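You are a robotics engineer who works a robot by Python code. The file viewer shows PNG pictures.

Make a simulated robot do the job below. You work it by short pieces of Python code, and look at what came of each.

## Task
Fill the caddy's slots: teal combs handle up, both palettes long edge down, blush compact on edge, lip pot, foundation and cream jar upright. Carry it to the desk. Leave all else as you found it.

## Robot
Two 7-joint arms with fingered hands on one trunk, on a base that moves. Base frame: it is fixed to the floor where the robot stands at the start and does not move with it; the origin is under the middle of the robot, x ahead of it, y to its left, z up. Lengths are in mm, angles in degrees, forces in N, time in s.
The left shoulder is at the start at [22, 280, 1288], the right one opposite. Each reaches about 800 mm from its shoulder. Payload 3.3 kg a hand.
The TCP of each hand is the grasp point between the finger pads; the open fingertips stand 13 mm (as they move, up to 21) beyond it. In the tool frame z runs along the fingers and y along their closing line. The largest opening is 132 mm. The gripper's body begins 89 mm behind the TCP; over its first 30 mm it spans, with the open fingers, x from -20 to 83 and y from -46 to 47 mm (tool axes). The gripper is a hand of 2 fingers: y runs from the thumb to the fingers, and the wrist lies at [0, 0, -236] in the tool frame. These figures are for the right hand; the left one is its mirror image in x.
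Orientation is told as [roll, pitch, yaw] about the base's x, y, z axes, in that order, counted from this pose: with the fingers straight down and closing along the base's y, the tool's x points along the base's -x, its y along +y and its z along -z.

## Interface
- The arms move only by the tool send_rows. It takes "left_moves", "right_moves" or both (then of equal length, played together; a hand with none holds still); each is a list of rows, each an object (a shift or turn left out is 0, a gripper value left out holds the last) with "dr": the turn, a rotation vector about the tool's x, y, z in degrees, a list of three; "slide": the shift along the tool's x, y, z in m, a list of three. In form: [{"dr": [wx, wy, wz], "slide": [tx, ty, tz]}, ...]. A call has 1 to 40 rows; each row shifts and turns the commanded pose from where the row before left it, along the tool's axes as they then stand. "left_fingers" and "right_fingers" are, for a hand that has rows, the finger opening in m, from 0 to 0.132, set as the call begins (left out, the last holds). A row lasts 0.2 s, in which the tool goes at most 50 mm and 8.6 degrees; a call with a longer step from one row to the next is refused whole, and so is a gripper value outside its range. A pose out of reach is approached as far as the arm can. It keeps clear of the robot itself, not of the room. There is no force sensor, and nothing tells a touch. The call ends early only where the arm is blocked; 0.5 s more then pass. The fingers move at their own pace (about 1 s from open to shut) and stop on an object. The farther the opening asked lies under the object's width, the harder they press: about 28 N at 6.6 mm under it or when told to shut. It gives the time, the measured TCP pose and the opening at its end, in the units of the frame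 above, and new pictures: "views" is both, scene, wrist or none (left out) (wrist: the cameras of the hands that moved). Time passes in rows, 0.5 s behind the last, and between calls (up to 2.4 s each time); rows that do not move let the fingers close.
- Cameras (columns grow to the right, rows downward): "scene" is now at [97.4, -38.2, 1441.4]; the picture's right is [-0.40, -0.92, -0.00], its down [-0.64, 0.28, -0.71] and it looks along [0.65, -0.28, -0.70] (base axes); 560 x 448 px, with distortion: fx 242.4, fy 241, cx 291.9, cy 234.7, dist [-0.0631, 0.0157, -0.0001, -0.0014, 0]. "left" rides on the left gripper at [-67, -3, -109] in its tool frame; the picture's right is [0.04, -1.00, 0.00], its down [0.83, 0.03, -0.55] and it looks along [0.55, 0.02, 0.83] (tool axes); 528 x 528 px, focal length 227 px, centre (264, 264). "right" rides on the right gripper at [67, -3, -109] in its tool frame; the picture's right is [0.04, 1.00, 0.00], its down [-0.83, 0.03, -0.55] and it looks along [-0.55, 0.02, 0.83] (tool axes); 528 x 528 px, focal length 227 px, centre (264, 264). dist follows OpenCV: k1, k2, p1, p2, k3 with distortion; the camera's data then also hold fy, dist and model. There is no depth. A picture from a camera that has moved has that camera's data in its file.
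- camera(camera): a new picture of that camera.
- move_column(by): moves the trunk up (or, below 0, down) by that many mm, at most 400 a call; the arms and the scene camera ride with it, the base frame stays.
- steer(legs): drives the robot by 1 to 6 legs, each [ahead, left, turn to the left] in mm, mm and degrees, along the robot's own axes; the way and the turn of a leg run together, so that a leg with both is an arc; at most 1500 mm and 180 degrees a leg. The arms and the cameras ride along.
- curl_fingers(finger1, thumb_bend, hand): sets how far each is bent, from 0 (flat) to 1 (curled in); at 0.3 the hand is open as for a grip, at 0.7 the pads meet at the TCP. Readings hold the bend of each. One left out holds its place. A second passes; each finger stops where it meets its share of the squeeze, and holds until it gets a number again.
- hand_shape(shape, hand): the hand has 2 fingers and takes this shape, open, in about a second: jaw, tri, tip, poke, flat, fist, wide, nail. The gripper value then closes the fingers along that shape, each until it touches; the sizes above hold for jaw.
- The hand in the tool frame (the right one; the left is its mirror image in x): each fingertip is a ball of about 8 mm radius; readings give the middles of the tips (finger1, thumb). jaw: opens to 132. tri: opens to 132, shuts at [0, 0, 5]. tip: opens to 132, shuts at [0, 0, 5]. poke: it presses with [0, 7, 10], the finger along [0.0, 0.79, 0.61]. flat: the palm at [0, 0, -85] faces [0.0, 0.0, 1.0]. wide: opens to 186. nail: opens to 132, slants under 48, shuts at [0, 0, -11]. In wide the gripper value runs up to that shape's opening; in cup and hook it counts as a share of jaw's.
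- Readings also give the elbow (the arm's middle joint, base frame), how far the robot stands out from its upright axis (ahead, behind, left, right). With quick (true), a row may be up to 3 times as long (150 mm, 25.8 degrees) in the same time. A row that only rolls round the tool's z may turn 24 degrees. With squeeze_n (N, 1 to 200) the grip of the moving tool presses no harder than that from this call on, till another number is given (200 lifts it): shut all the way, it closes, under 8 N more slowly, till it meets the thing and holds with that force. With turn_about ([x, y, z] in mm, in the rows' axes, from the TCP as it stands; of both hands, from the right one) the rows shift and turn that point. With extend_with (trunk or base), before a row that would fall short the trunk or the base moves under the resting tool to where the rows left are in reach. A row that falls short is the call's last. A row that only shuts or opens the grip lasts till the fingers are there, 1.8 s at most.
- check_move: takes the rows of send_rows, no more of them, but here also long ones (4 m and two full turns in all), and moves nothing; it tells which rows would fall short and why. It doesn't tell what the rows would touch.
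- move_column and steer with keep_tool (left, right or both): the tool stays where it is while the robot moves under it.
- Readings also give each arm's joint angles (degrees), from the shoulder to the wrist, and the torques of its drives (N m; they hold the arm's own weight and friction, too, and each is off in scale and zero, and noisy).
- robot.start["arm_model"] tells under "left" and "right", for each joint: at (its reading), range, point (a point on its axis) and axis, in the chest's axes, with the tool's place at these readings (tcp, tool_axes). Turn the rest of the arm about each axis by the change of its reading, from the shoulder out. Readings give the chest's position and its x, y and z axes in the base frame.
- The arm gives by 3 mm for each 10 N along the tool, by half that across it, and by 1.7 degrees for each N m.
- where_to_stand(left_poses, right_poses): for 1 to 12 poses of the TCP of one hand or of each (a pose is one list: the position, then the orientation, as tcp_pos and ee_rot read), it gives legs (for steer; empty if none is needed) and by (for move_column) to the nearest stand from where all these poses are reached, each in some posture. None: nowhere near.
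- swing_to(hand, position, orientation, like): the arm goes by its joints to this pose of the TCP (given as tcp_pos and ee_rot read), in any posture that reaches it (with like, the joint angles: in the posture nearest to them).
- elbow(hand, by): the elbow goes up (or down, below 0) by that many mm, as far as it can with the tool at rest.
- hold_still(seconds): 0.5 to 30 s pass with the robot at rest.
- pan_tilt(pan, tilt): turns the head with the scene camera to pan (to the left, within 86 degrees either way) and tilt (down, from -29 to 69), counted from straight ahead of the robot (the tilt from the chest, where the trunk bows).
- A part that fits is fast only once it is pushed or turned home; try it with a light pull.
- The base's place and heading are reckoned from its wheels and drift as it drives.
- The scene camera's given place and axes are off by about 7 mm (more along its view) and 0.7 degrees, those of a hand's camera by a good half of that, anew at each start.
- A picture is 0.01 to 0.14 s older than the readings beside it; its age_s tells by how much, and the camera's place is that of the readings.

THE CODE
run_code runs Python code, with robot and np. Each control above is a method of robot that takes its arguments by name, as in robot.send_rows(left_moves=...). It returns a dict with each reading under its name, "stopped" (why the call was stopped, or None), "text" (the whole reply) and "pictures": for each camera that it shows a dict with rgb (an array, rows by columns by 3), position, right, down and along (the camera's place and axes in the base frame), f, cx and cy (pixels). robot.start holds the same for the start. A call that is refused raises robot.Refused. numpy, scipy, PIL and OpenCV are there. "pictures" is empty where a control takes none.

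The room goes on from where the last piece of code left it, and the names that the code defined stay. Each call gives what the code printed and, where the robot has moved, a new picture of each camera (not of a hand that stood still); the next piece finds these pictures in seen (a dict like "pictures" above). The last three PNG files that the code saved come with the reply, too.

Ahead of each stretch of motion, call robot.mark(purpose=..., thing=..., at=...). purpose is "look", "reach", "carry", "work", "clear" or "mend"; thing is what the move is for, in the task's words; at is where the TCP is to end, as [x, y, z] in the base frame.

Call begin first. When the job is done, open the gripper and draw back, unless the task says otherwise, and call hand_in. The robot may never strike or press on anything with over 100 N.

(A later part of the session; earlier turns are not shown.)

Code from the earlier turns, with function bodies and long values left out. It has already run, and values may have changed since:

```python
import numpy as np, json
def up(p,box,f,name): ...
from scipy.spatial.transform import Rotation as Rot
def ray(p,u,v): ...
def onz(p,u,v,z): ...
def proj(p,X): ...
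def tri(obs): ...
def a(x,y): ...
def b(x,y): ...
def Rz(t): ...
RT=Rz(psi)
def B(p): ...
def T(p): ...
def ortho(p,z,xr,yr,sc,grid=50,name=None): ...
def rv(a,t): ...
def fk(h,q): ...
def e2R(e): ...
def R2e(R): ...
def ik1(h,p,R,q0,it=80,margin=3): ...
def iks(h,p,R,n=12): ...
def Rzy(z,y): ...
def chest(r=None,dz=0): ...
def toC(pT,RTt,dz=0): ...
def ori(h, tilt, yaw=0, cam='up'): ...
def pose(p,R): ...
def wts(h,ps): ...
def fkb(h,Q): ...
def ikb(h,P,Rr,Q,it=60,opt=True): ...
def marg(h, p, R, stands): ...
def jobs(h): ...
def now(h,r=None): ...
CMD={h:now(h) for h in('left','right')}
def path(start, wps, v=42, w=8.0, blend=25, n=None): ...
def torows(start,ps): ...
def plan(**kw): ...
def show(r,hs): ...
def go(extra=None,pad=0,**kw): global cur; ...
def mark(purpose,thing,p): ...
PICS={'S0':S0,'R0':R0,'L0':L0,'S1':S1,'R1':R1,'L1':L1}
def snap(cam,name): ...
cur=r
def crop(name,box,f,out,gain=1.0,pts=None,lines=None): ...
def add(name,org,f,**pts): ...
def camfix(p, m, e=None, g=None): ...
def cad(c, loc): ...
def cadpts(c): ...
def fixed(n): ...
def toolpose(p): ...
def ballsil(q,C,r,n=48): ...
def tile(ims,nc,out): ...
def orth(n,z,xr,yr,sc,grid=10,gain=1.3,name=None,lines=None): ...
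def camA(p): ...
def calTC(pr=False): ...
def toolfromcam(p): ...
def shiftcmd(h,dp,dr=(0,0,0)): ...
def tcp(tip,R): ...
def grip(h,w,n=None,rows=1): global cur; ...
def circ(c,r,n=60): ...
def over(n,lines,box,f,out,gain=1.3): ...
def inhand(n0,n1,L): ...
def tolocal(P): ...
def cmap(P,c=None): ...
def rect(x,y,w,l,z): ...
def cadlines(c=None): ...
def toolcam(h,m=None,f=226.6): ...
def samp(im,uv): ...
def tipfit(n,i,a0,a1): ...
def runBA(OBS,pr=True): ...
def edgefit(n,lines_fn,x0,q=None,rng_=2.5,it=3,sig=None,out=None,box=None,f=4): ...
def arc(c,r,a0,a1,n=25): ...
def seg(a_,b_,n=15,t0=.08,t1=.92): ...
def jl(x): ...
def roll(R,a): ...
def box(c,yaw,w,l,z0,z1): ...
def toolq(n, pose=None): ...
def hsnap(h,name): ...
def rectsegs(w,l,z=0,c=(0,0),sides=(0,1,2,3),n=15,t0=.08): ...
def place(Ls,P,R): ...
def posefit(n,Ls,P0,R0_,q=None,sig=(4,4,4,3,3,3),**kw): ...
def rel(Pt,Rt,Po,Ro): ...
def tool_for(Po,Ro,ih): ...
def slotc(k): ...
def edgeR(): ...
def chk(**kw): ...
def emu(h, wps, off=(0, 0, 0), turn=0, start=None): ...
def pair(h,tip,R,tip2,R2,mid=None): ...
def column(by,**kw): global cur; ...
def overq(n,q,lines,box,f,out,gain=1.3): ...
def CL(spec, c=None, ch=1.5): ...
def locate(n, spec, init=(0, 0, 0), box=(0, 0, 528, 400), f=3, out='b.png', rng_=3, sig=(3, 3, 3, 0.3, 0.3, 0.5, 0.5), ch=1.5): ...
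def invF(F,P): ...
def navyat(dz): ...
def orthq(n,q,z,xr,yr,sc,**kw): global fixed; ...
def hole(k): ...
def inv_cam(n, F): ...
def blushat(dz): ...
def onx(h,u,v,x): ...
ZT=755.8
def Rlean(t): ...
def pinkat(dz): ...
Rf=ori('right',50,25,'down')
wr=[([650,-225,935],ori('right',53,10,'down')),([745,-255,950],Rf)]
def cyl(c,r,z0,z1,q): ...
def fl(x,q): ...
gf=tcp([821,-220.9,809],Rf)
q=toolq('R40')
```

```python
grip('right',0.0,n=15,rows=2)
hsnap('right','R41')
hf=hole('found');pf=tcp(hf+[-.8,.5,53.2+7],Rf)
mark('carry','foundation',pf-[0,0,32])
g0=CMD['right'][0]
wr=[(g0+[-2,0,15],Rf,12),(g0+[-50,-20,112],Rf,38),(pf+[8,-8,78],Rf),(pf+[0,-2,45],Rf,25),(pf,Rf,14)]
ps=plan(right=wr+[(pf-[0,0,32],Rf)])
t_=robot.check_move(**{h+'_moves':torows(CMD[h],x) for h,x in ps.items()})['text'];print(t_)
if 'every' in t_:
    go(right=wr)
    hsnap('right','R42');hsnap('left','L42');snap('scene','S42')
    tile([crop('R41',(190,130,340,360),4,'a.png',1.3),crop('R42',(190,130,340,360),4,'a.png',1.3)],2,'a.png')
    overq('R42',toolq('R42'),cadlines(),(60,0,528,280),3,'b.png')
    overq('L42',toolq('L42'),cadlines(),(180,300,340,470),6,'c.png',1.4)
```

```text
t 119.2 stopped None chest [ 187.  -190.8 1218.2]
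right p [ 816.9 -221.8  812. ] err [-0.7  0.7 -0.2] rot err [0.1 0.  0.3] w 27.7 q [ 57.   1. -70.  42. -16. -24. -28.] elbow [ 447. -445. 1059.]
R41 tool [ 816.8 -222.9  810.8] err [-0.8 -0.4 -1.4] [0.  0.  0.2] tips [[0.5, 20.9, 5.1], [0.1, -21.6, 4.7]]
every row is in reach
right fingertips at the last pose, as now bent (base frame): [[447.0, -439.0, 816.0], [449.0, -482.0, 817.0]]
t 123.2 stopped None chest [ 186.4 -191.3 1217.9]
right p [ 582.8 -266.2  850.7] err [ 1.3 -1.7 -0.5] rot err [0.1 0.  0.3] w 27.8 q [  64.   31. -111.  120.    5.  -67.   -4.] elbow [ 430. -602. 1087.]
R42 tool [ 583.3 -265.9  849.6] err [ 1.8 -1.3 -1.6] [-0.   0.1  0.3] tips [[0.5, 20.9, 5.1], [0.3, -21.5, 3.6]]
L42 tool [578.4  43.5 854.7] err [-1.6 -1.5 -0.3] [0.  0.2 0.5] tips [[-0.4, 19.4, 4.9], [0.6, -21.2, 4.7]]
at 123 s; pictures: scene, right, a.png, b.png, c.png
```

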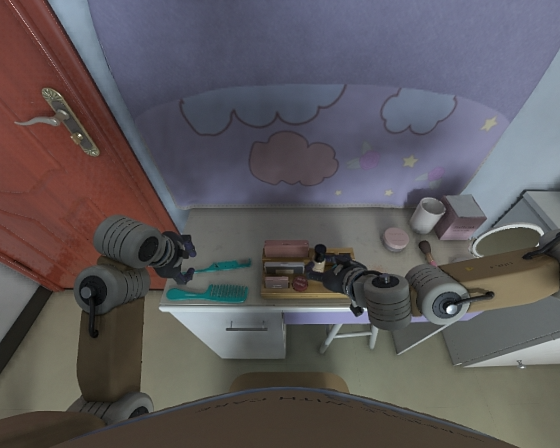

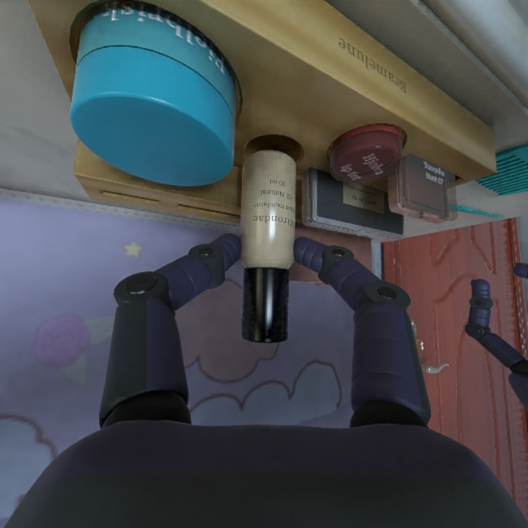

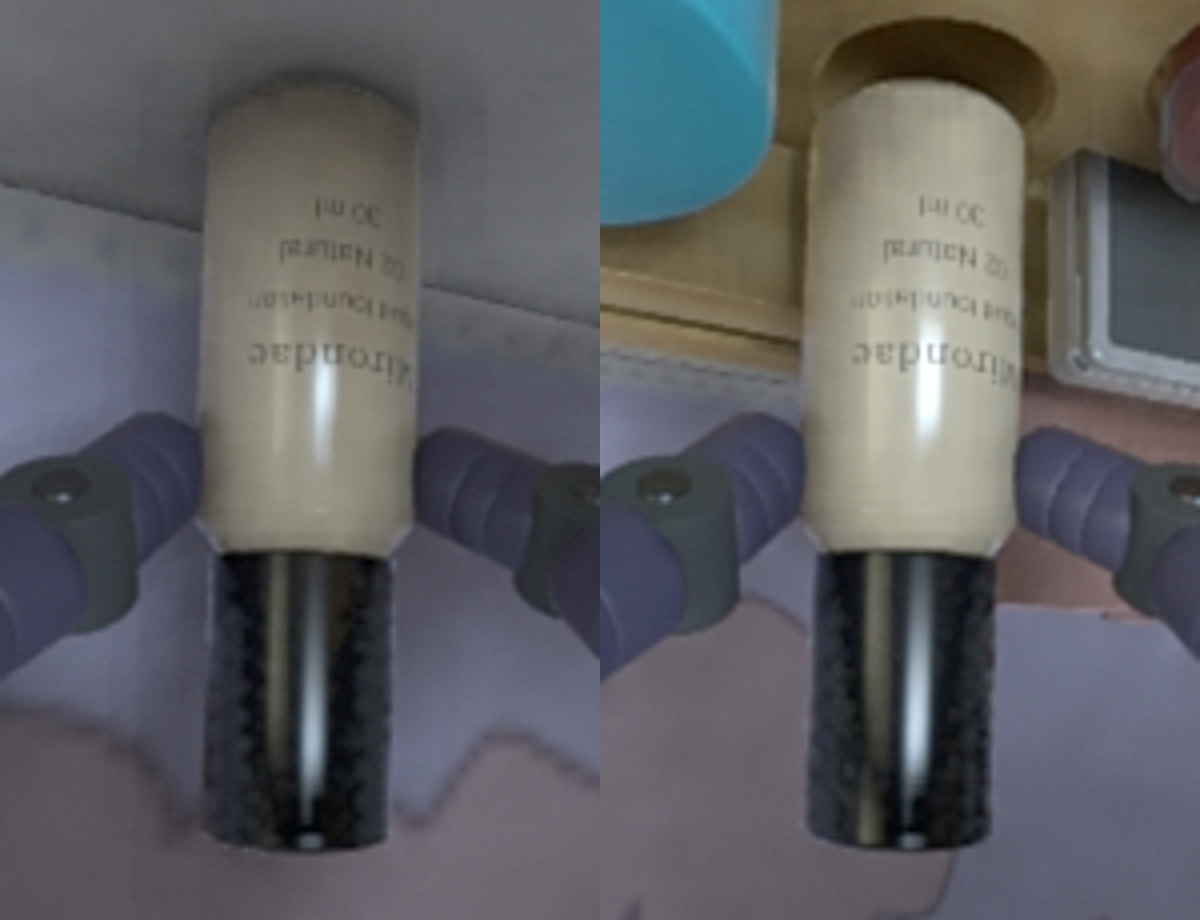

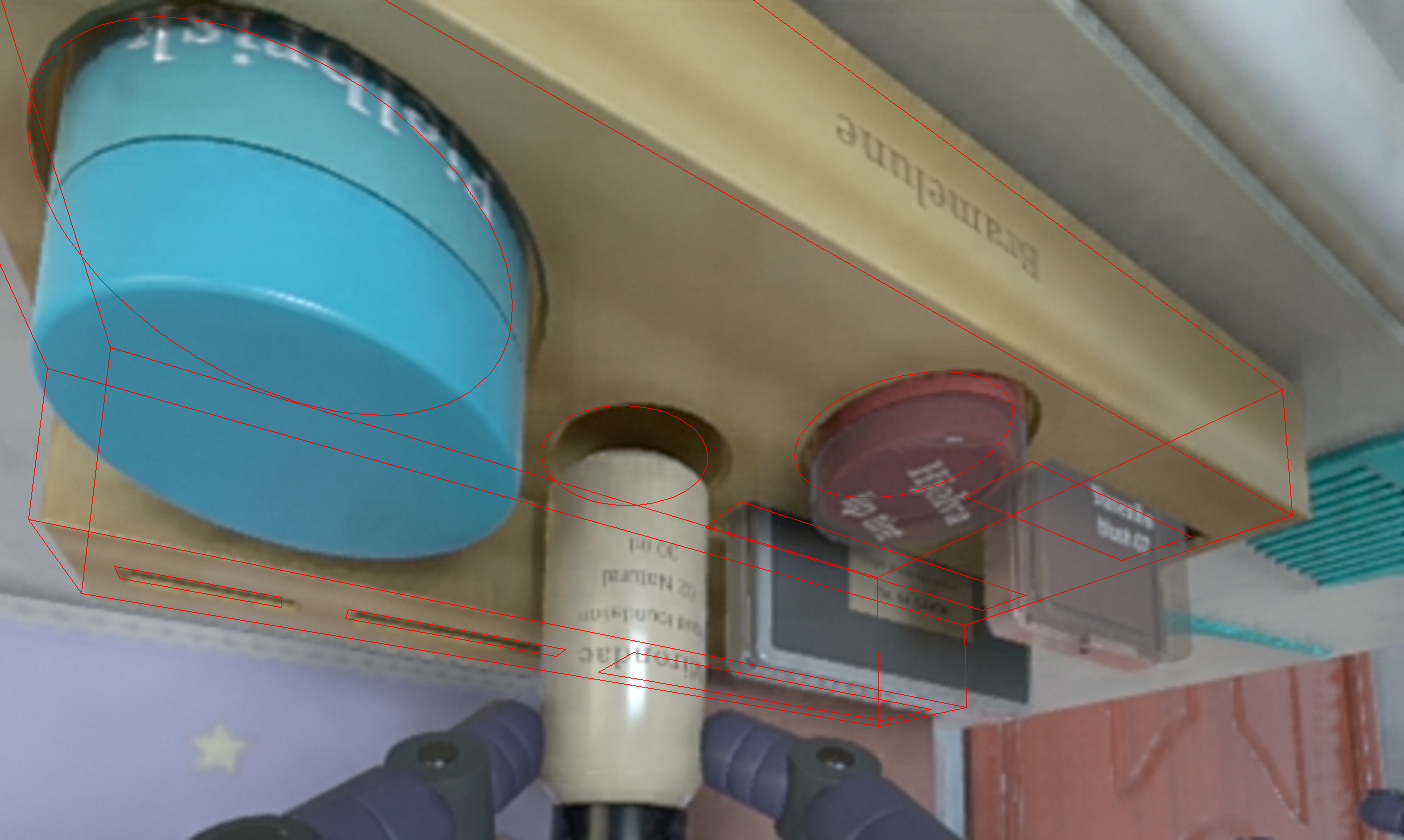

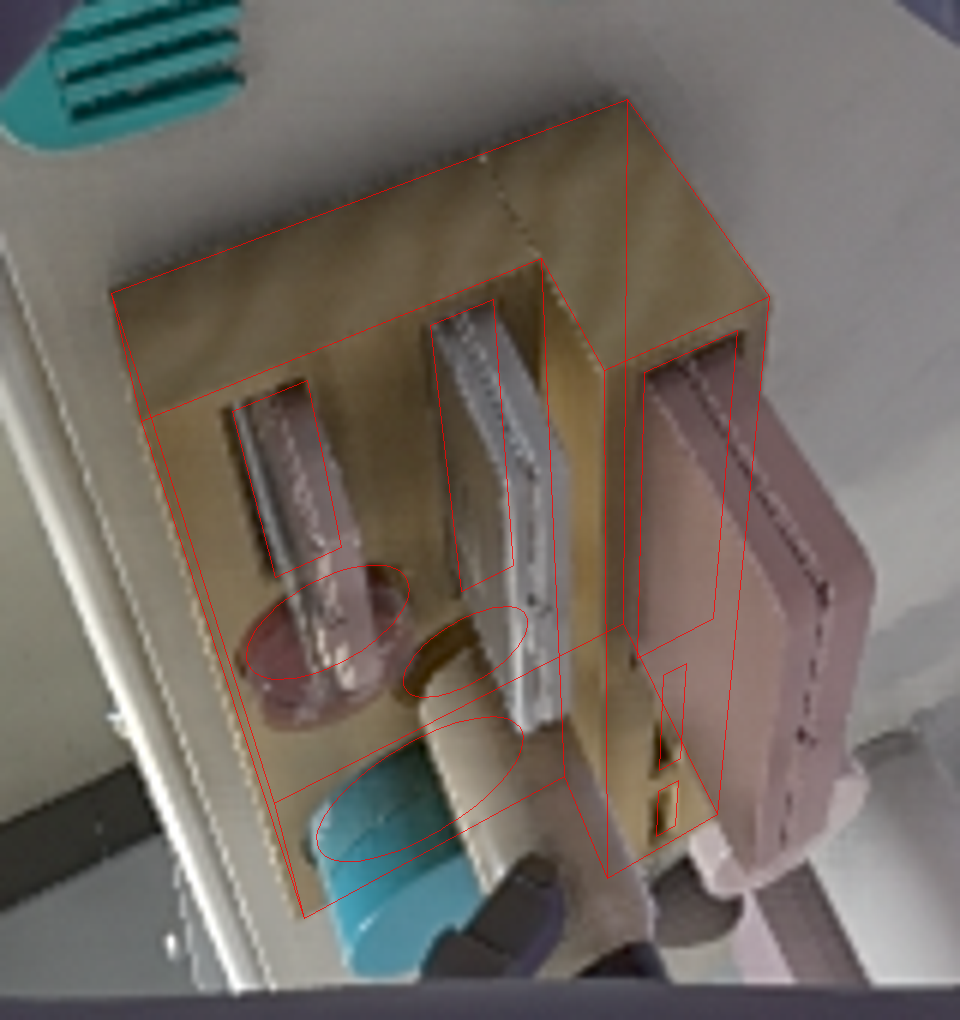

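```python
spec=[('cFL','cFR',.03,.7,25),('bFL','cFL',.1,.9,6),('cFL','cML',.02,.25,4),('uFR','uBR',.1,.9,6),('uBL','uBR',.62,.97,10),('cMR','uFR',.4,.9,5),('o_found',110,290),('o_jar',100,220),('o_lip',100,150)]
F42,x42=locate('R42',spec,init=(-1.5,2.7,.5),box=(40,0,528,260),rng_=3,ch=1.8,sig=(3,3,3,.2,.2,.5,.2))
q=toolq('R42');P,R=CMD['right'];tipc=P+5*R[:,2];print('tip',tipc)
xb=edgefit('R42',lambda x:cyl([x[0],x[1]],x[2],803,835,q)+cyl([x[0]+x[4],x[1]+x[5]],x[3],868,895,q),[tipc[0]+.7,tipc[1]+.5,16.36,13.13,0,0],q=q,sig=np.array([1,1,.03,.03,.5,.5]),rng_=2,out='a.png',box=(170,130,370,370),f=3)
print('hole',F42(hf))
FL,xl=locate('L42',[('bFL','bBL',.05,.95,12),('bBL','uBL',.1,.9,8),('cFL','cFR',.05,.95,20),('uFR','uBR',.1,.9,5),('cML','uFL',.2,.9,5)],box=(180,300,340,470),f=5,out='c.png',rng_=2)
q=toolq('L42');xb2=edgefit('L42',lambda x:cyl([x[0],x[1]],16.36,802,830,q)[:1]+cyl([x[0],x[1]],16.36,802,830,q)[1:],[584,-266],q=q,sig=np.array([3,1]),rng_=2,out='c.png',box=(220,380,320,470),f=7)
print('hole in left',FL(hf))
```

```text
fit [-1.24  3.27  1.35  0.13 -1.25 -0.07  1.71] med 0.17429569766544417 ok 0.82
tip [ 585.  -262.9  848. ]
fit [ 585.25 -262.62   16.36   13.13   -0.04    0.18] med 0.10210792596314255 ok 1.0
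hole [ 584.5 -260.1  789. ]
fit [-1.16  1.51  0.3  -0.13 -0.78 -0.41  1.5 ] med 0.10200033238850828 ok 0.96
fit [ 586.34 -265.63] med 0.17180066310512282 ok 0.92
hole in left [ 584.5 -261.9  788.1]
at 123 s; pictures: b.png, a.png, c.png
```

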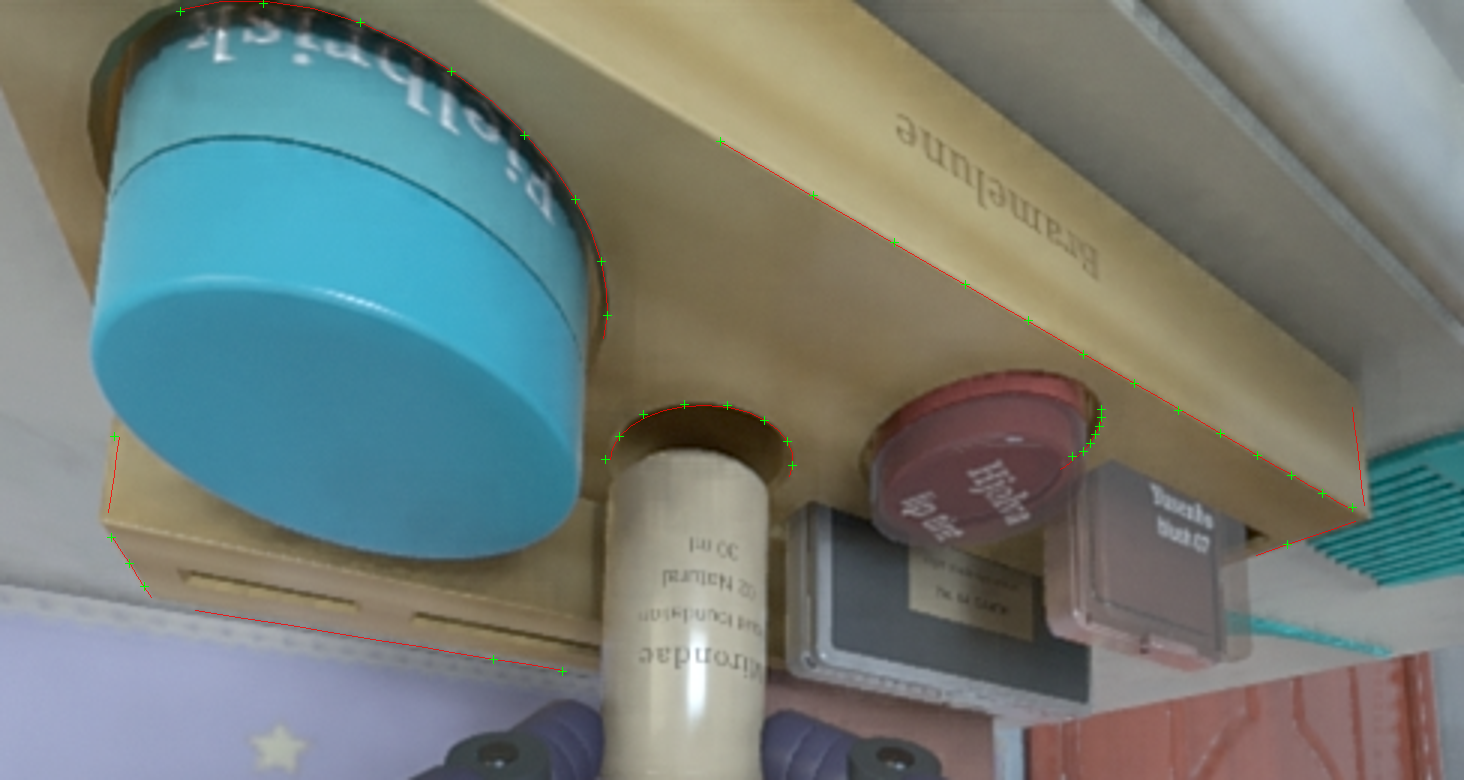

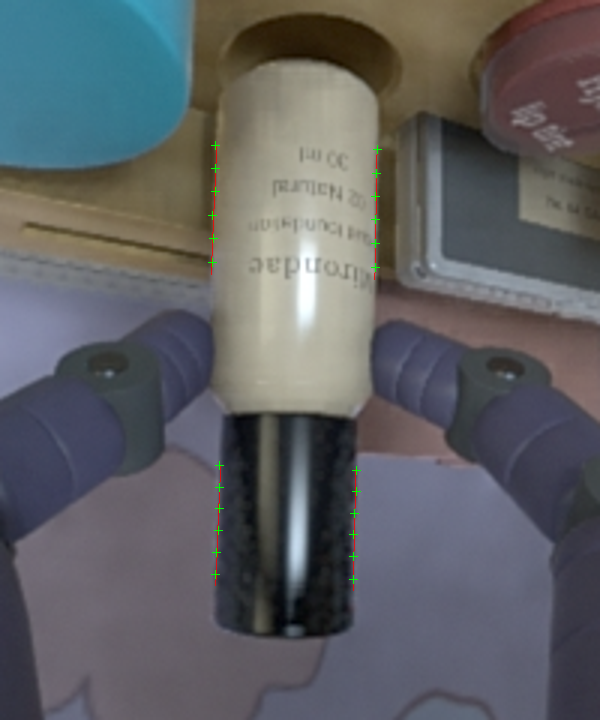

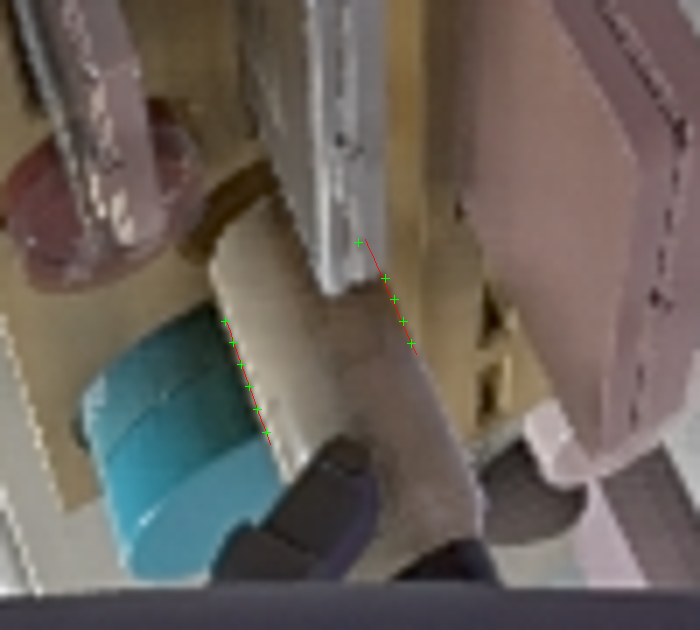

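```python
p0=CMD['right'][0];pc=p0+[-1.4,2.4,0]
go(right=[(pc+[0,0,-3],Rf,3),(pc+[0,0,-15],Rf,5)])
hsnap('right','R43');hsnap('left','L43')
tile([crop('R43',(170,110,370,360),3,'a.png',1.3),crop('L43',(200,350,330,470),6,'a.png',1.4)],2,'a.png');print(cur['right_joint torques'])
```

```text
t 124.5 stopped None chest [ 186.4 -191.3 1217.9]
right p [ 580.1 -263.3  836.4] err [-0.1 -1.2  0.2] rot err [0.  0.  0.3] w 27.8 q [  64.   29. -116.  117.   12.  -66.   -6.] elbow [ 432. -591. 1084.]
R43 tool [ 579.6 -262.5  835.4] err [-0.5 -0.4 -0.8] [-0.1  0.1  0.3] tips [[0.5, 20.9, 5.1], [0.0, -22.7, 4.2]]
L43 tool [578.5  43.6 854.8] err [-1.5 -1.4 -0.2] [0.  0.2 0.5] tips [[-0.4, 19.4, 4.9], [0.6, -21.2, 4.7]]
[10.73, -0.91, 5.18, 2.95, 0.82, 0.31, 0.07]
at 125 s; pictures: scene, right, a.png
```

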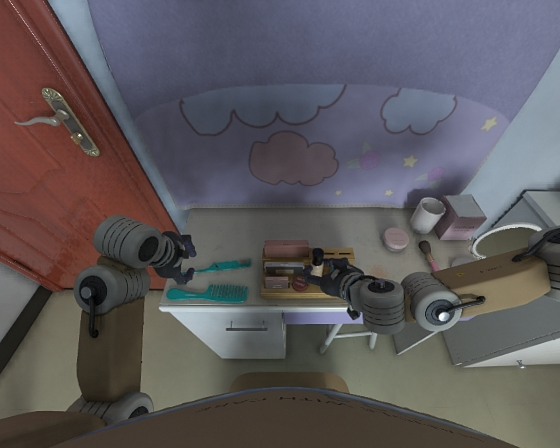

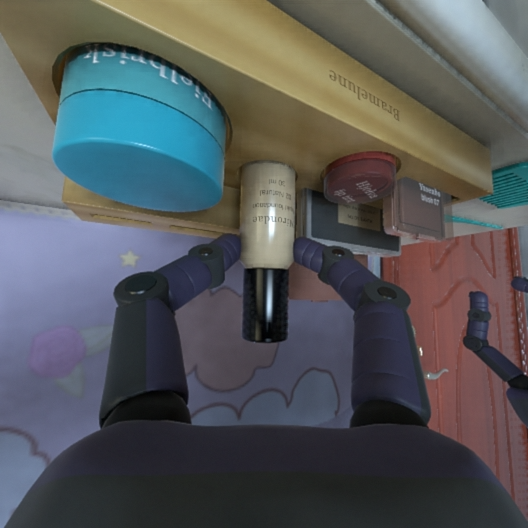

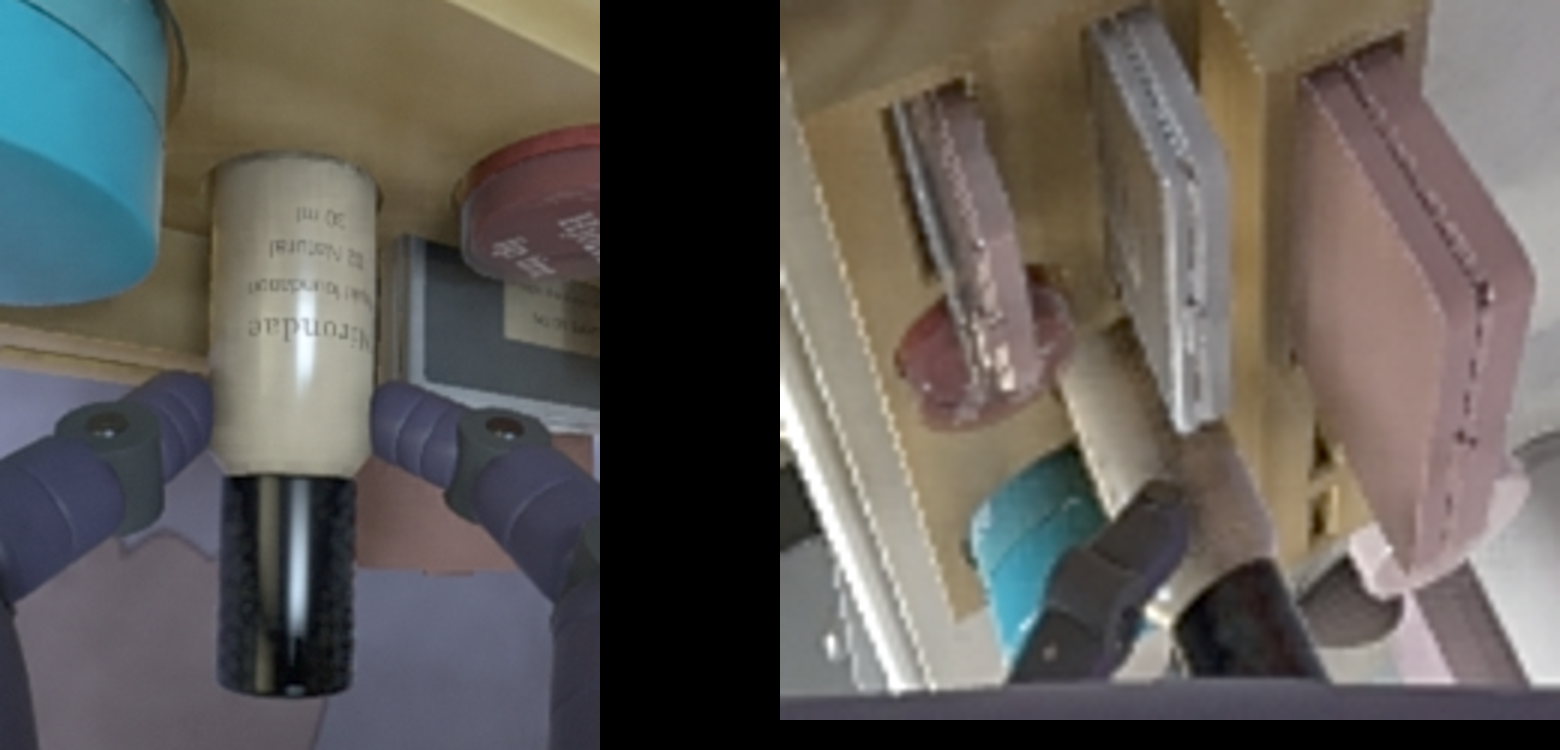

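```python
go(right=[(pc+[0,0,-30.5],Rf,8)])
mark('clear','foundation',pc+[-40,-20,20])
grip('right',0.044,rows=2)
hsnap('right','R44')
tile([crop('S3',(440,170,560,300),5,'a.png',1.3),crop('R1',(0,190,220,400),3,'a.png',1.3),crop('S2',(420,200,540,320),5,'a.png',1.3),crop('S0',(440,200,560,300),5,'a.png',1.3)],2,'a.png')
```

```text
t 125.6 stopped None chest [ 186.5 -191.4 1217.9]
right p [ 581.  -264.2  821.3] err [ 0.8 -2.1  0.6] rot err [0.1 0.  0.3] w 27.8 q [  64.   28. -120.  115.   18.  -65.   -9.] elbow [ 434. -585. 1082.]
t 126.7 stopped None chest [ 186.3 -191.1 1218. ]
right p [ 581.3 -263.6  820.9] err [ 1.1 -1.5  0.2] rot err [0.1 0.1 0.3] w 43.8 q [  64.   27. -120.  115.   18.  -65.   -9.] elbow [ 434. -585. 1082.]
R44 tool [ 579.8 -263.1  820.7] err [-0.4 -1.  -0. ] [0.1 0.1 0.3] tips [[-0.1, 30.0, 4.8], [0.8, -30.5, 5.2]]
at 127 s; pictures: scene, right, a.png
```

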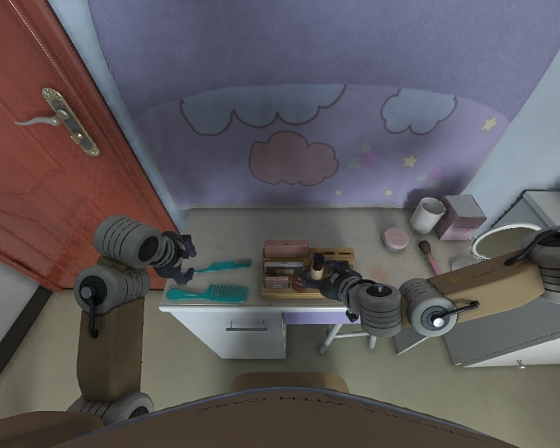

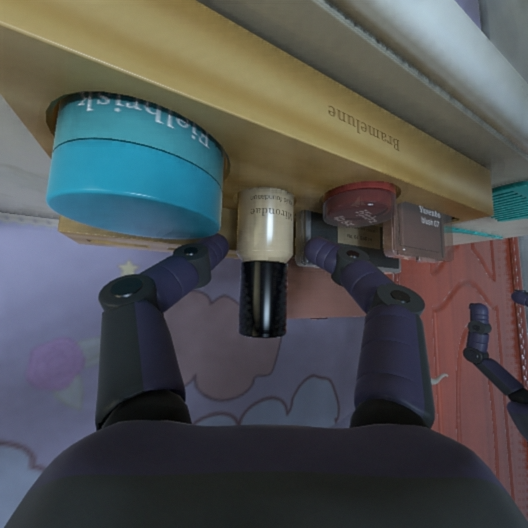

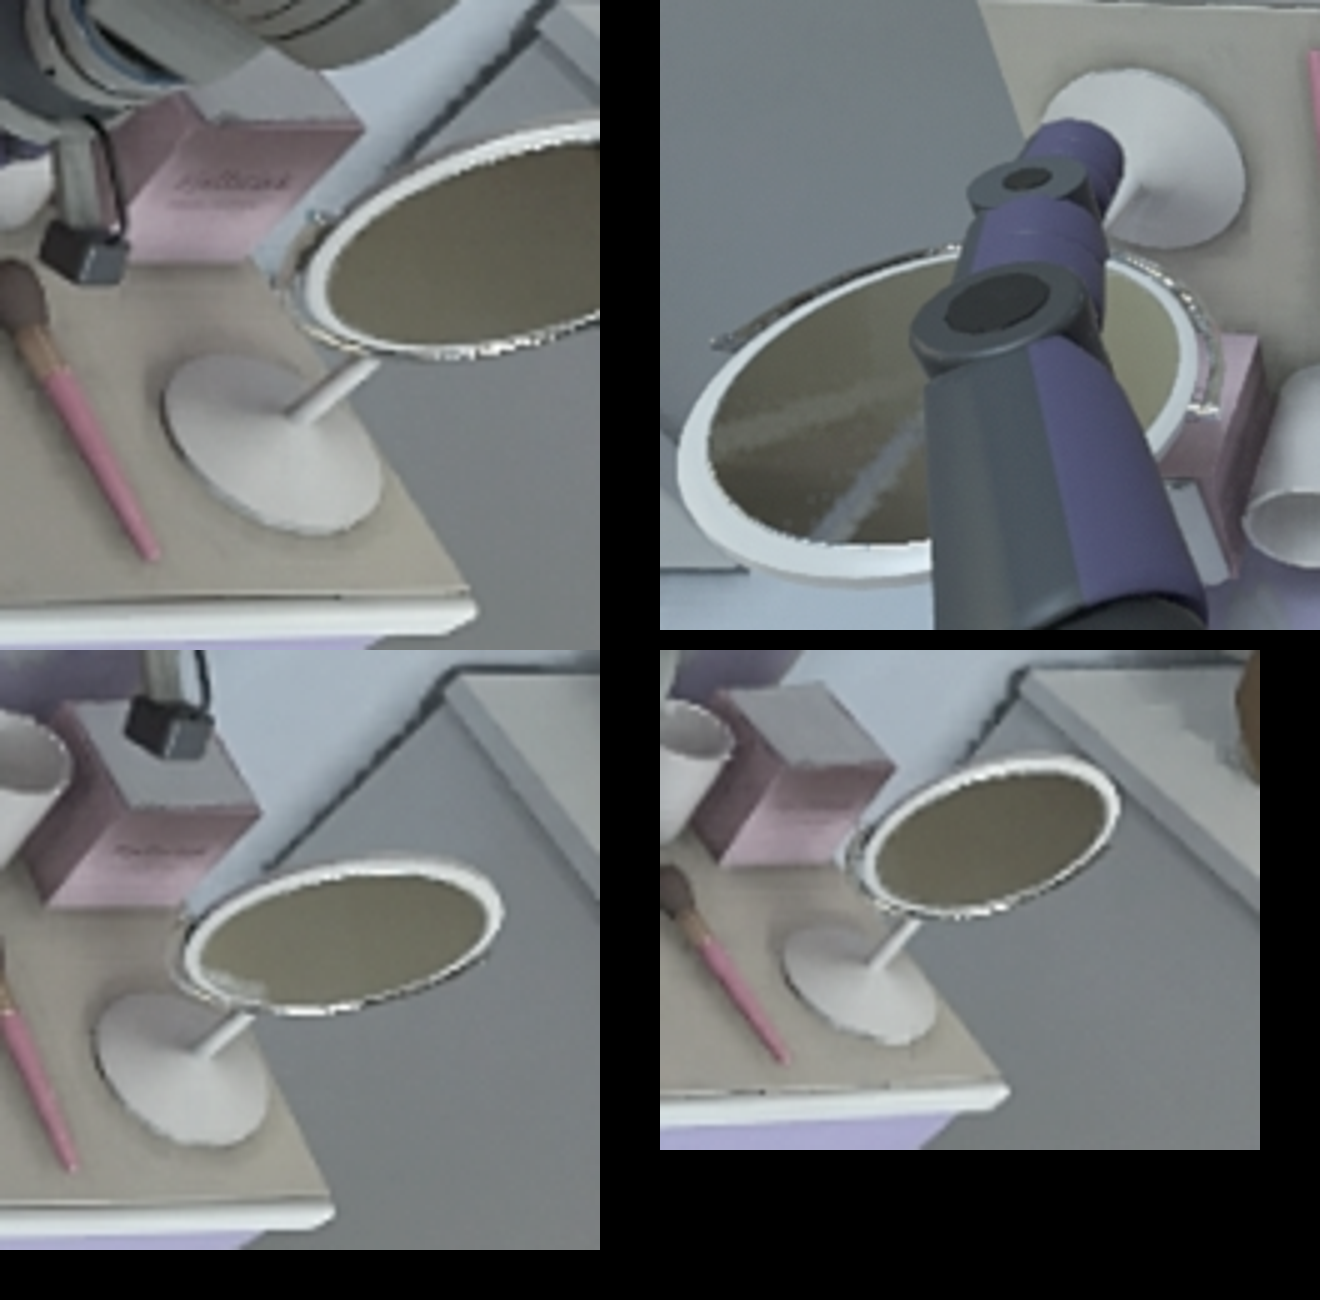

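```python
pv,e_=tri([(fixed('S3'),503.1,212.5),(fixed('R1'),181.2,325.5),(fixed('S2'),456.1,251.1)]);print('pivot',T(pv),e_,'other',T(onz(fixed('R1'),19,304,pv[2])),'base',T(onz(fixed('S3'),440+275/5,170+445/5,760)))
Rpick=Rzy([0,0,-1],[-1,0,0]);Rput=Rzy([1,0,0],[0,1,0])
st=[(x,y,hd,z) for x in(184,130,80) for y in(-300,-350,-400) for hd in(0,) for z in(1140,1220,1300)]
res_={}
for n,p,R in(('pick1',[535,48,750],Rpick),('pick2',[622,15,750],Rz(np.radians(8))@Rpick),('up1',[630,-277,965],Rput),('in1',[630,-277,897],Rput),('up2',[630,-340,925],Rput),('in2',[630,-340,865],Rput)):
    res_[n]=marg('left',np.array(p,float),R,st)
for i,s_ in enumerate(st): print(s_,[int(res_[n][0][i]) for n in res_],res_['in1'][1][i].round(),res_['pick1'][1][i].round())
```

```text
pivot [ 618.5 -640.4  903.4] [2.0, 1.4, 2.3] other [ 590.1 -798.8  903.4] base [ 591.2 -711.7  760. ]
(184, -300, 0, 1140) [20, 21, 6, 10, 3, 3] [  3. -13. -61.  94.  62.  -5.  74.] [  95.   47. -121.  104.  -63.   -2.  -35.]
(184, -300, 0, 1220) [25, 25, 10, 10, 1, -32] [  2. -13. -59.  74.  60.   6.  90.] [  78.   45. -114.   92.  -58.   -9.  -44.]
(184, -300, 0, 1300) [32, 33, 9, 0, -41, -76] [  3. -22. -43.  45.  52.  28. 101.] [  63.   39. -108.   74.  -51.  -11.  -55.]
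(184, -350, 0, 1140) [19, 21, 13, 17, 7, 8] [ -1.  -5. -56. 104.  57.  -7.  73.] [  95.   54. -120.  100.  -64.   -1.  -46.]
(184, -350, 0, 1220) [26, 25, 18, 18, 8, 5] [ -1.  -5. -55.  86.  55.   3.  89.] [  77.   51. -113.   88.  -58.   -7.  -53.]
(184, -350, 0, 1300) [34, 29, 18, 12, 2, -31] [  1. -10. -51.  58.  55.  18. 105.] [  62.   44. -107.   70.  -50.   -7.  -63.]
(184, -400, 0, 1140) [19, 20, 19, 25, 14, 16] [ -3.   2. -51. 113.  53. -11.  75.] [ 99.  -4. 126.  96.  54.   6.  -1.]
(184, -400, 0, 1220) [27, 26, 25, 26, 16, 14] [ -4.   3. -51.  94.  51.   1.  90.] [  76.   55. -111.   82.  -57.   -3.  -63.]
(184, -400, 0, 1300) [35, 27, 26, 21, 13, 2] [ -1.  -1. -49.  69.  52.  14. 105.] [  61.   47. -106.   64.  -48.   -2.  -71.]
(130, -300, 0, 1140) [21, 20, 9, 11, 7, 2] [  77.   -7. -121.   88.  -36. -104. -114.] [  94.   40. -121.   87.  -63.    5.  -42.]
(130, -300, 0, 1220) [25, 29, 11, 9, 0, -20] [ 14. -14. -61.  62.  61.  -1. 101.] [  79.   36. -115.   75.  -58.   -1.  -50.]
(130, -300, 0, 1300) [31, -6, 8, -19, -26, -48] [  55.  -22. -146.   47.  -13.  -87. -113.] [  65.   29. -110.   54.  -52.   -0.  -61.]
(130, -350, 0, 1140) [20, 20, 15, 18, 10, 10] [ 10.  -5. -56.  95.  57. -13.  81.] [  94.   45. -120.   83.  -63.    6.  -52.]
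(130, -350, 0, 1220) [26, 25, 18, 17, 8, 2] [ 10.  -5. -56.  75.  56.  -2.  97.] [  78.   41. -114.   70.  -58.    2.  -59.]
(130, -350, 0, 1300) [33, -10, 17, 8, -3, -26] [ 11. -15. -45.  45.  51.  19. 109.] [  64.   32. -110.   49.  -51.    4.  -68.]
(130, -400, 0, 1140) [21, 18, 22, 26, 15, 16] [  8.   3. -51. 103.  53. -16.  83.] [ 96.  -2. 124.  78.  57.  12.  11.]
(130, -400, 0, 1220) [26, 22, 26, 26, 16, 13] [  7.   3. -53.  84.  52.  -4.  97.] [  77.   45. -113.   63.  -57.    6.  -68.]
(130, -400, 0, 1300) [31, -18, 25, 19, 11, -14] [  9.  -4. -50.  57.  52.  12. 112.] [  64.   33. -113.   39.  -49.   12.  -75.]
(80, -300, 0, 1140) [21, 18, 20, 13, 6, 2] [  81.  -10. -128.   79.  -28.  -92. -115.] [  92.   31. -121.   68.  -63.   13.  -50.]
(80, -300, 0, 1220) [25, -9, 11, 7, 0, -27] [ 27. -16. -70.  43.  63. -10. 119.] [  78.   26. -116.   52.  -59.   10.  -58.]
(80, -300, 0, 1300) [22, -36, 4, -8, -61, -68] [  39.  -22. -146.   10.   23.  -60. -148.] [ 39.  -1.  14.  35.  30. -71. 141.]
(80, -350, 0, 1140) [20, 14, 19, 19, 14, 9] [ 22.  -3. -58.  83.  58. -18.  93.] [  92.   35. -121.   63.  -63.   15.  -59.]
(80, -350, 0, 1220) [26, -13, 19, 17, 7, 0] [ 21.  -6. -61.  61.  57.  -7. 109.] [  78.   29. -117.   46.  -58.   14.  -66.]
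(80, -350, 0, 1300) [21, -40, 15, 1, 0, -68] [  43.  -12. -145.   25.   42.  -64. -162.] [ 42.   6.  17.  29.  22. -69. 143.]
(80, -400, 0, 1140) [22, 1, 25, 27, 20, 17] [ 18.   5. -54.  92.  53. -20.  93.] [ 91.   4. 124.  56.  61.  20.  25.]
(80, -400, 0, 1220) [31, -19, 27, 25, 16, 10] [ 18.   3. -56.  72.  52.  -7. 107.] [ 45.   8.  15.  41.  49. -84. 114.]
(80, -400, 0, 1300) [3, -50, 24, 13, 4, -13] [ 17. -10. -41.  42.  45.  18. 113.] [ 49.  16.  13.  12.  -0. -62. 159.]
at 127 s; pictures: none, as the robot has not moved
```

```python
p0=CMD['right'][0];Ro=ori('right',48,62,'down')
wr=[(p0-45*Rf[:,2],Rf,22),([535,-340,880],ori('right',49,40,'down')),([565,-465,885],Ro)]
chk(right=wr)
mark('clear','foundation',[565,-465,885])
go(right=wr)
hsnap('right','R45');snap('scene','S45')
def combpath(pick,Rp_,put,hi=68):
    pick=np.array(pick,float);put=np.array(put,float)
    Rm=Rot.from_matrix([Rp_,Rput]).mean().as_matrix()
    return [(pick+[0,0,50],Rp_),(pick,Rp_),(pick+[0,0,110],Rp_),(np.array([590,-90,985.]),Rm),(put+[0,0,hi+15],Rput),(put+[0,0,hi],Rput),(put,Rput),(put+[-60,0,10],Rput)]
W1=combpath([535,48,750],Rpick,[630,-277,897]);W2=combpath([622,15,750],Rz(np.radians(8))@Rpick,[630,-340,865])
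for off in((0,0,0),(0,-110,0),(-25,-160,0),(-25,-210,0),(-25,-210,60),(-25,-210,-50),(-60,-210,0)):
    print(off,'|',emu('left',W1,np.array(off)),'|',emu('left',W2,np.array(off)))
```

```text
8 rows: ok
t 128.9 stopped None chest [ 185.9 -192.3 1217.1]
right p [ 567.5 -467.   885.5] err [ 2.5 -2.   0.5] rot err [ 0.1 -0.1  0. ] w 44.1 q [  89.   74. -120.  111.  -18.   12.  -28.] elbow [ 300. -746. 1201.]
R45 tool [ 565.9 -467.5  885. ] err [ 0.9 -2.5 -0. ] [ 0.1 -0.1 -0.1] tips [[-0.1, 30.0, 4.8], [0.8, -30.5, 5.2]]
(0, 0, 0) | 1, 3, 4, 5, 6, 7, 8:(1 is at the shoulder) | 3, 4, 5, 6, 7, 8:(1 is at the shoulder)
(0, -110, 0) | 1, 2, 3, 4, 5, 6, 7, 8: meet the robot's body | 3, 4, 5, 6, 7, 8:(1 is at the shoulder)
(-25, -160, 0) | 1, 2, 3, 4, 5, 8: meet the robot's body | 3, 4, 5, 7, 8:(1 is at the shoulder)
(-25, -210, 0) | 1, 2, 3, 4, 8: meet the robot's body | 4, 5, 8:(1 is at the shoulder)
(-25, -210, 60) | 1, 2, 3, 4, 8: meet the robot's body | 7, 8: meet the robot's body
(-25, -210, -50) | 1, 2, 3, 4, 5, 8: meet the robot's body | 3, 4, 5, 8:(1 is at the shoulder)
(-60, -210, 0) | 1, 2, 3, 4, 8: meet the robot's body | ok
at 129 s; pictures: scene, right
```

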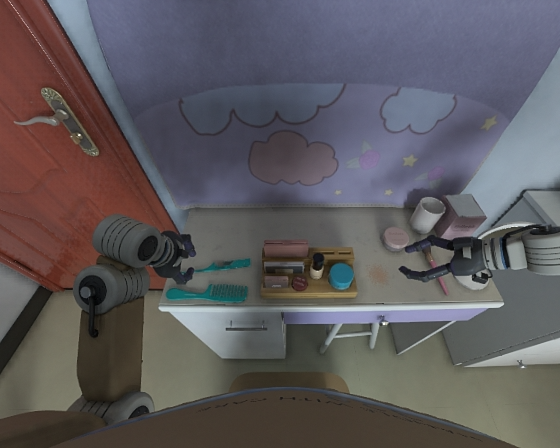

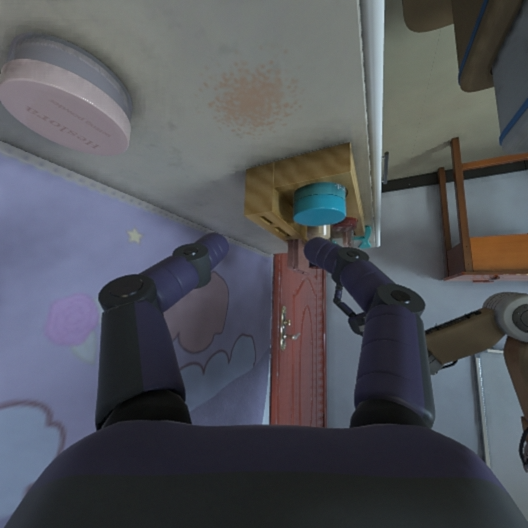

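```python
W2=combpath([622,15,750],Rz(np.radians(8))@Rpick,[630,-340,880],hi=50)
back=[(np.array([570,-90,960.]),Rot.from_matrix([Rpick,Rput]).mean().as_matrix())]
Rcr=ori('right',45,90,'down');Rcl=ori('left',45,-90,'down')
for off in((-45,-210,0),(-60,-180,0),(-60,-210,0),(-60,-210,-30),(-60,-210,30),(-60,-240,0),(-75,-210,0),(-75,-210,-40),(-45,-240,0)):
    off=np.array(off)
    print(off,'|',emu('left',[CMD['left']]+W2+back+W1,off),'|',emu('right',[CMD['right'],(np.array([588,-350,850.]),Rcr),(np.array([588,-350,780.]),Rcr)],off))
```

```text
[ -45 -210    0] | 1, 2, 5, 10, 11, 13, 14, 18: meet the robot's body | ok
[ -60 -180    0] | 1, 2, 8, 13, 14: meet the robot's body | ok
[ -60 -210    0] | 1, 2, 10, 13, 14: meet the robot's body | ok
[ -60 -210  -30] | 1, 2, 5, 6, 10, 11, 12, 13, 14, 18: meet the robot's body | ok
[ -60 -210   30] | 1, 2, 8, 13, 14: meet the robot's body | ok
[ -60 -240    0] | 1, 2, 10, 11, 13, 14, 15, 18: meet the robot's body | ok
[ -75 -210    0] | 1, 2, 13, 14: meet the robot's body | ok
[ -75 -210  -40] | 1, 2, 5, 6, 10, 11, 13, 14, 15: meet the robot's body | ok
[ -45 -240    0] | 1, 2, 3, 4, 5, 9, 10, 11, 12, 13, 14, 18: meet the robot's body | ok
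at 129 s; pictures: scene
```

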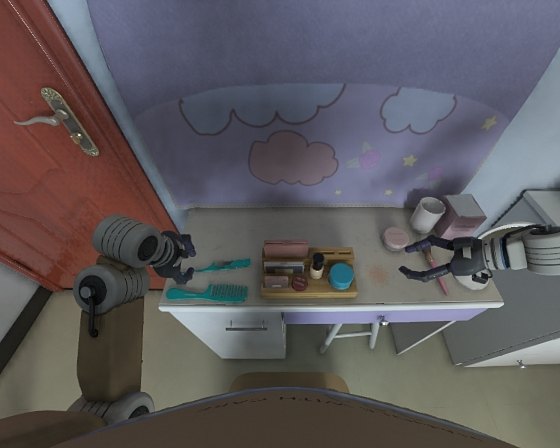

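```python
def lead(off): return [(np.array([700,60,900.])+off,ori('left',55,-30,'up')),(np.array([680,120,900.])+off,ori('left',25,-10,'up'))]
for off in((-25,-160,0),(-45,-210,0),(-60,-180,0),(-60,-210,0),(-60,-210,30),(-75,-210,0)):
    off=np.array(off)
    print(off,'|',emu('left',lead(off)+W1+back+W2[:2],off),'|',emu('left',lead(off)+W2+back+W1[:2],off))
q0=np.array(cur['left_joint angles']);c,C=chest()
for tgt,Rt in(([575,45,850],Rpick),([575,45,850],Rlean(24))):
    P,R=toC(np.array(tgt,float),Rt)
    Q,m=ikb('left',P[None],R[None],np.array([[80,40,-110,95,-60,-10,-30.]]));print(Q.round(),m)
    for s_ in np.linspace(0,1,7):
        p,R_,pts,_=fk('left',q0+(Q[0]-q0)*s_);print(T(c+C@p).round(),(RT.T@C@R_)[:,2].round(2),T(c+C@pts[5]).round())
```

```text
[ -25 -160    0] | 7, 8, 9, 10, 11: meet the robot's body | 7, 8, 9, 10, 11: meet the robot's body
[ -45 -210    0] | 7, 8, 9, 10, 11:(1 is at the shoulder) | 7, 8, 9, 10, 11:(1 is at the shoulder)
[ -60 -180    0] | 7, 8, 9, 10, 11: meet the robot's body | 7, 8, 9, 10, 11: meet the robot's body
[ -60 -210    0] | 7, 8, 9, 10, 11:(1 is at the shoulder) | 7, 8, 9, 10, 11:(1 is at the shoulder)
[ -60 -210   30] | 7, 8, 9, 10, 11, 13:(1 is at the shoulder) | 4, 7, 8, 9, 10, 11:(1 is at the shoulder)
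[ -75 -210    0] | 7, 8, 9, 10, 11, 13:(1 is at the shoulder) | 4, 5, 7, 8, 9, 10, 11:(1 is at the shoulder)
[[ 101.   26. -122.   97.  -62.    5.  -20.]] [22.3]
[576.  46. 856.] [ 0.4  0.  -0.9] [ 480.   46. 1072.]
[672. -90. 976.] [ 0.8 -0.2 -0.6] [ 495.  -38. 1123.]
[ 658. -227. 1044.] [ 0.7 -0.5 -0.4] [ 483. -101. 1140.]
[ 598. -299. 1015.] [ 0.5 -0.7 -0.5] [ 475. -128. 1121.]
[ 562. -266.  924.] [ 0.3 -0.7 -0.7] [ 491. -111. 1088.]
[ 567. -134.  852.] [ 0.1 -0.3 -0.9] [ 532.  -50. 1070.]
[575.  45. 850.] [-0. -0. -1.] [ 575.   45. 1086.]
[[  96.   33. -120.  121.  -62.  -34.   -6.]] [22.4]
[576.  46. 856.] [ 0.4  0.  -0.9] [ 480.   46. 1072.]
[658. -64. 976.] [ 0.7 -0.1 -0.7] [ 482.  -31. 1131.]
[ 652. -176. 1049.] [ 0.8 -0.4 -0.4] [ 458.  -85. 1150.]
[ 606. -242. 1037.] [ 0.7 -0.6 -0.4] [ 437. -107. 1132.]
[ 574. -226.  963.] [ 0.6 -0.6 -0.6] [ 437.  -89. 1098.]
[ 573. -121.  884.] [ 0.5 -0.4 -0.8] [ 456.  -35. 1071.]
[575.  45. 850.] [ 0.4 -0.  -0.9] [ 479.   45. 1066.]
at 129 s; pictures: scene
```

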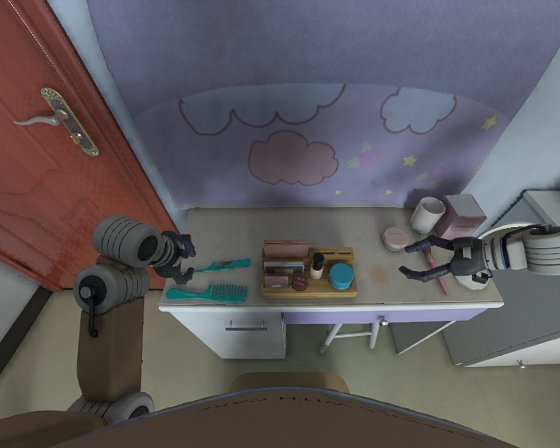

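```python
pL,RL=CMD['left']
def unwind(off): return [(pL+off,roll(RL,-100)),(pL+off,roll(RL,-200)),(pL+off,roll(RL,-290)),(pL,roll(RL,-290))]
for off in((-25,-160,0),(-25,-210,0),(-45,-180,0),(-45,-210,0),(-45,-210,-30),(-45,-210,30),(-60,-210,0),(-45,-240,0)):
    off=np.array(off)
    print(off,'|',emu('left',unwind(off)+W1+back+W2[:3],off),'|',emu('left',unwind(off)+W2+back+W1[:3],off))
```

```text
[ -25 -160    0] | 7, 8, 9, 10, 11, 12, 13, 14, 16:(1 is at the shoulder) | 7, 8, 9, 10, 11, 12, 13, 14, 16:(1 is at the shoulder)
[ -25 -210    0] | 7, 8, 9, 10, 11, 12, 13, 14:(1 is at the shoulder) | 8, 9, 10, 11, 12, 13, 14, 16:(1 is at the shoulder)
[ -45 -180    0] | 7, 8, 9, 10, 11, 12, 13:(1 is at the shoulder) | 8, 9, 10, 11, 12, 13, 16:(1 is at the shoulder)
[ -45 -210    0] | 7, 8, 9, 10, 11, 12, 13:(1 is at the shoulder) | 9, 10, 11, 12, 13, 16:(1 is at the shoulder)
[ -45 -210  -30] | 5, 7, 8, 9, 10, 11, 12, 13, 16:(1 is at the shoulder) | 7, 8, 9, 10, 11, 12, 13, 14, 16:(1 is at the shoulder)
[ -45 -210   30] | 7, 8, 9, 10, 11, 12, 13:(1 is at the shoulder) | 8, 9, 10, 11, 12, 13, 16:(1 is at the shoulder)
[ -60 -210    0] | 7, 8, 9, 10, 11, 12, 13:(1 is at the shoulder) | 9, 10, 11, 12, 13, 16:(1 is at the shoulder)
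[ -45 -240    0] | 7, 8, 9, 10, 11, 12, 13:(1 is at the shoulder) | 9, 10, 11, 12, 13, 16:(1 is at the shoulder)
at 129 s; pictures: scene
```

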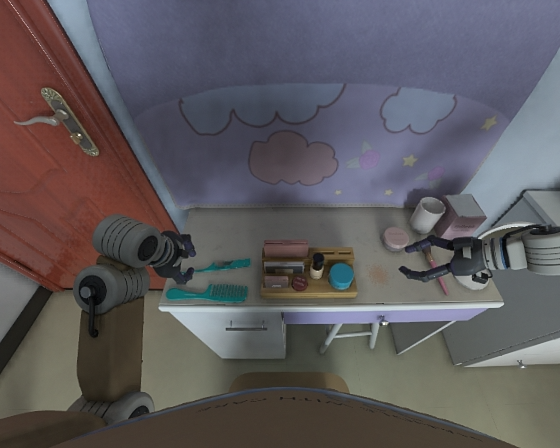

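```python
def Rtr(t,r,yaw=0): return Rz(np.radians(yaw))@roll(Rlean(t),r)
print(np.round(Rtr(90,90)),np.round(Rtr(90,-90)))
sg=90 if np.allclose(Rtr(90,90),Rput,atol=1e-6) else -90;print(sg)
def cyc(pick,yaw,put,zc=1005,tb=35,rb=.15,pre=35):
    pick=np.array(pick,float);put=np.array(put,float);R0_=Rtr(0,0,yaw)
    return [(pick+[0,0,pre],R0_),(pick,R0_),(pick+[0,0,30],R0_),(np.array([max(pick[0],580),10,860.]),Rtr(tb,sg*rb)),(np.array([630,-80,zc-25.]),Rtr(72,sg*.65)),(np.array([635,-180,zc]),Rput),(np.array([put[0],put[1],zc-5]),Rput),(put,Rput),(put+[-45,0,25],Rput)]
back=[(np.array([600,-150,950.]),Rtr(75,sg*.7)),(np.array([600,0,860.]),Rtr(35,sg*.15))]
C1=cyc([535,48,750],0,[630,-277,897]);C2=cyc([622,15,750],8,[630,-340,880],zc=975)
for off in((-45,-180,0),(-60,-180,0),(-60,-180,-30),(-60,-210,0),(-75,-210,0),(-75,-180,0),(-75,-180,-30),(-90,-180,-30),(-90,-210,-30),(-75,-150,-30),(-75,-210,30)):
    off=np.array(off);st_=[(pL,Rtr(30,sg*.4))]
    print(off,'|',emu('left',st_+C1+back+C2[:5],off),'|',emu('left',st_+C2+back+C1[:5],off))
```

```text
[[ 0.  0.  1.]
 [-0.  1.  0.]
 [-1. -0. -0.]] [[ 0.  0.  1.]
 [-0. -1.  0.]
 [ 1. -0. -0.]]
90
[ -45 -180    0] | 1, 2, 3, 4, 5, 6, 7, 8, 9, 10, 11, 12, 17: meet the robot's body | 1, 2, 6, 7, 8, 9, 10, 11, 12, 17: meet the robot's body
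[ -60 -180    0] | 1, 2, 3, 4, 5, 6, 7, 8, 9, 10, 11, 12, 17: meet the robot's body | 1, 2, 6, 7, 8, 9, 10, 11, 12, 17: meet the robot's body
[ -60 -180  -30] | 1, 2, 3, 4, 5, 6, 7, 8, 9, 10, 11, 12, 17: meet the robot's body | 1, 2, 6, 7, 8, 9, 10, 11, 12: meet the robot's body
[ -60 -210    0] | 1, 2, 3, 4, 5, 6, 7, 8, 9, 10, 11, 12: meet the robot's body | 1, 2, 7, 8, 9, 10, 11, 12: meet the robot's body
[ -75 -210    0] | 1, 2, 3, 4, 5, 6, 7, 8, 9, 10, 11, 12, 14, 15: meet the robot's body | 1, 2, 7, 8, 9, 10, 11, 12: meet the robot's body
[ -75 -180    0] | 1, 2, 3, 4, 5, 6, 7, 8, 9, 10, 11, 12: meet the robot's body | 1, 2, 7, 8, 9, 10, 11, 12: meet the robot's body
[ -75 -180  -30] | 1, 2, 3, 4, 5, 6, 7, 8, 9, 10, 11, 12: meet the robot's body | 1, 2, 7, 8, 9, 10, 11, 12: meet the robot's body
[ -90 -180  -30] | 1, 2, 3, 4, 5, 6, 7, 8, 9, 10, 11, 12: meet the robot's body | 1, 2, 7, 8, 9, 10, 11, 12: meet the robot's body
[ -90 -210  -30] | 1, 2, 3, 4, 5, 6, 7, 8, 9, 10, 11, 12, 13, 14, 15: meet the robot's body | 1, 2, 7, 8, 9, 10, 11, 12: meet the robot's body
[ -75 -150  -30] | 1, 2, 3, 4, 5, 6, 7, 8, 9, 10, 11, 12: meet the robot's body | 1, 2, 7, 8, 9, 10, 11, 12, 13, 16, 17: meet the robot's body
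[ -75 -210   30] | 1, 2, 3, 4, 5, 6, 7, 8, 9, 10, 11, 12, 13, 14, 15: meet the robot's body | 1, 2, 3, 7, 8, 9, 10, 11, 12: meet the robot's body
at 129 s; pictures: scene
```

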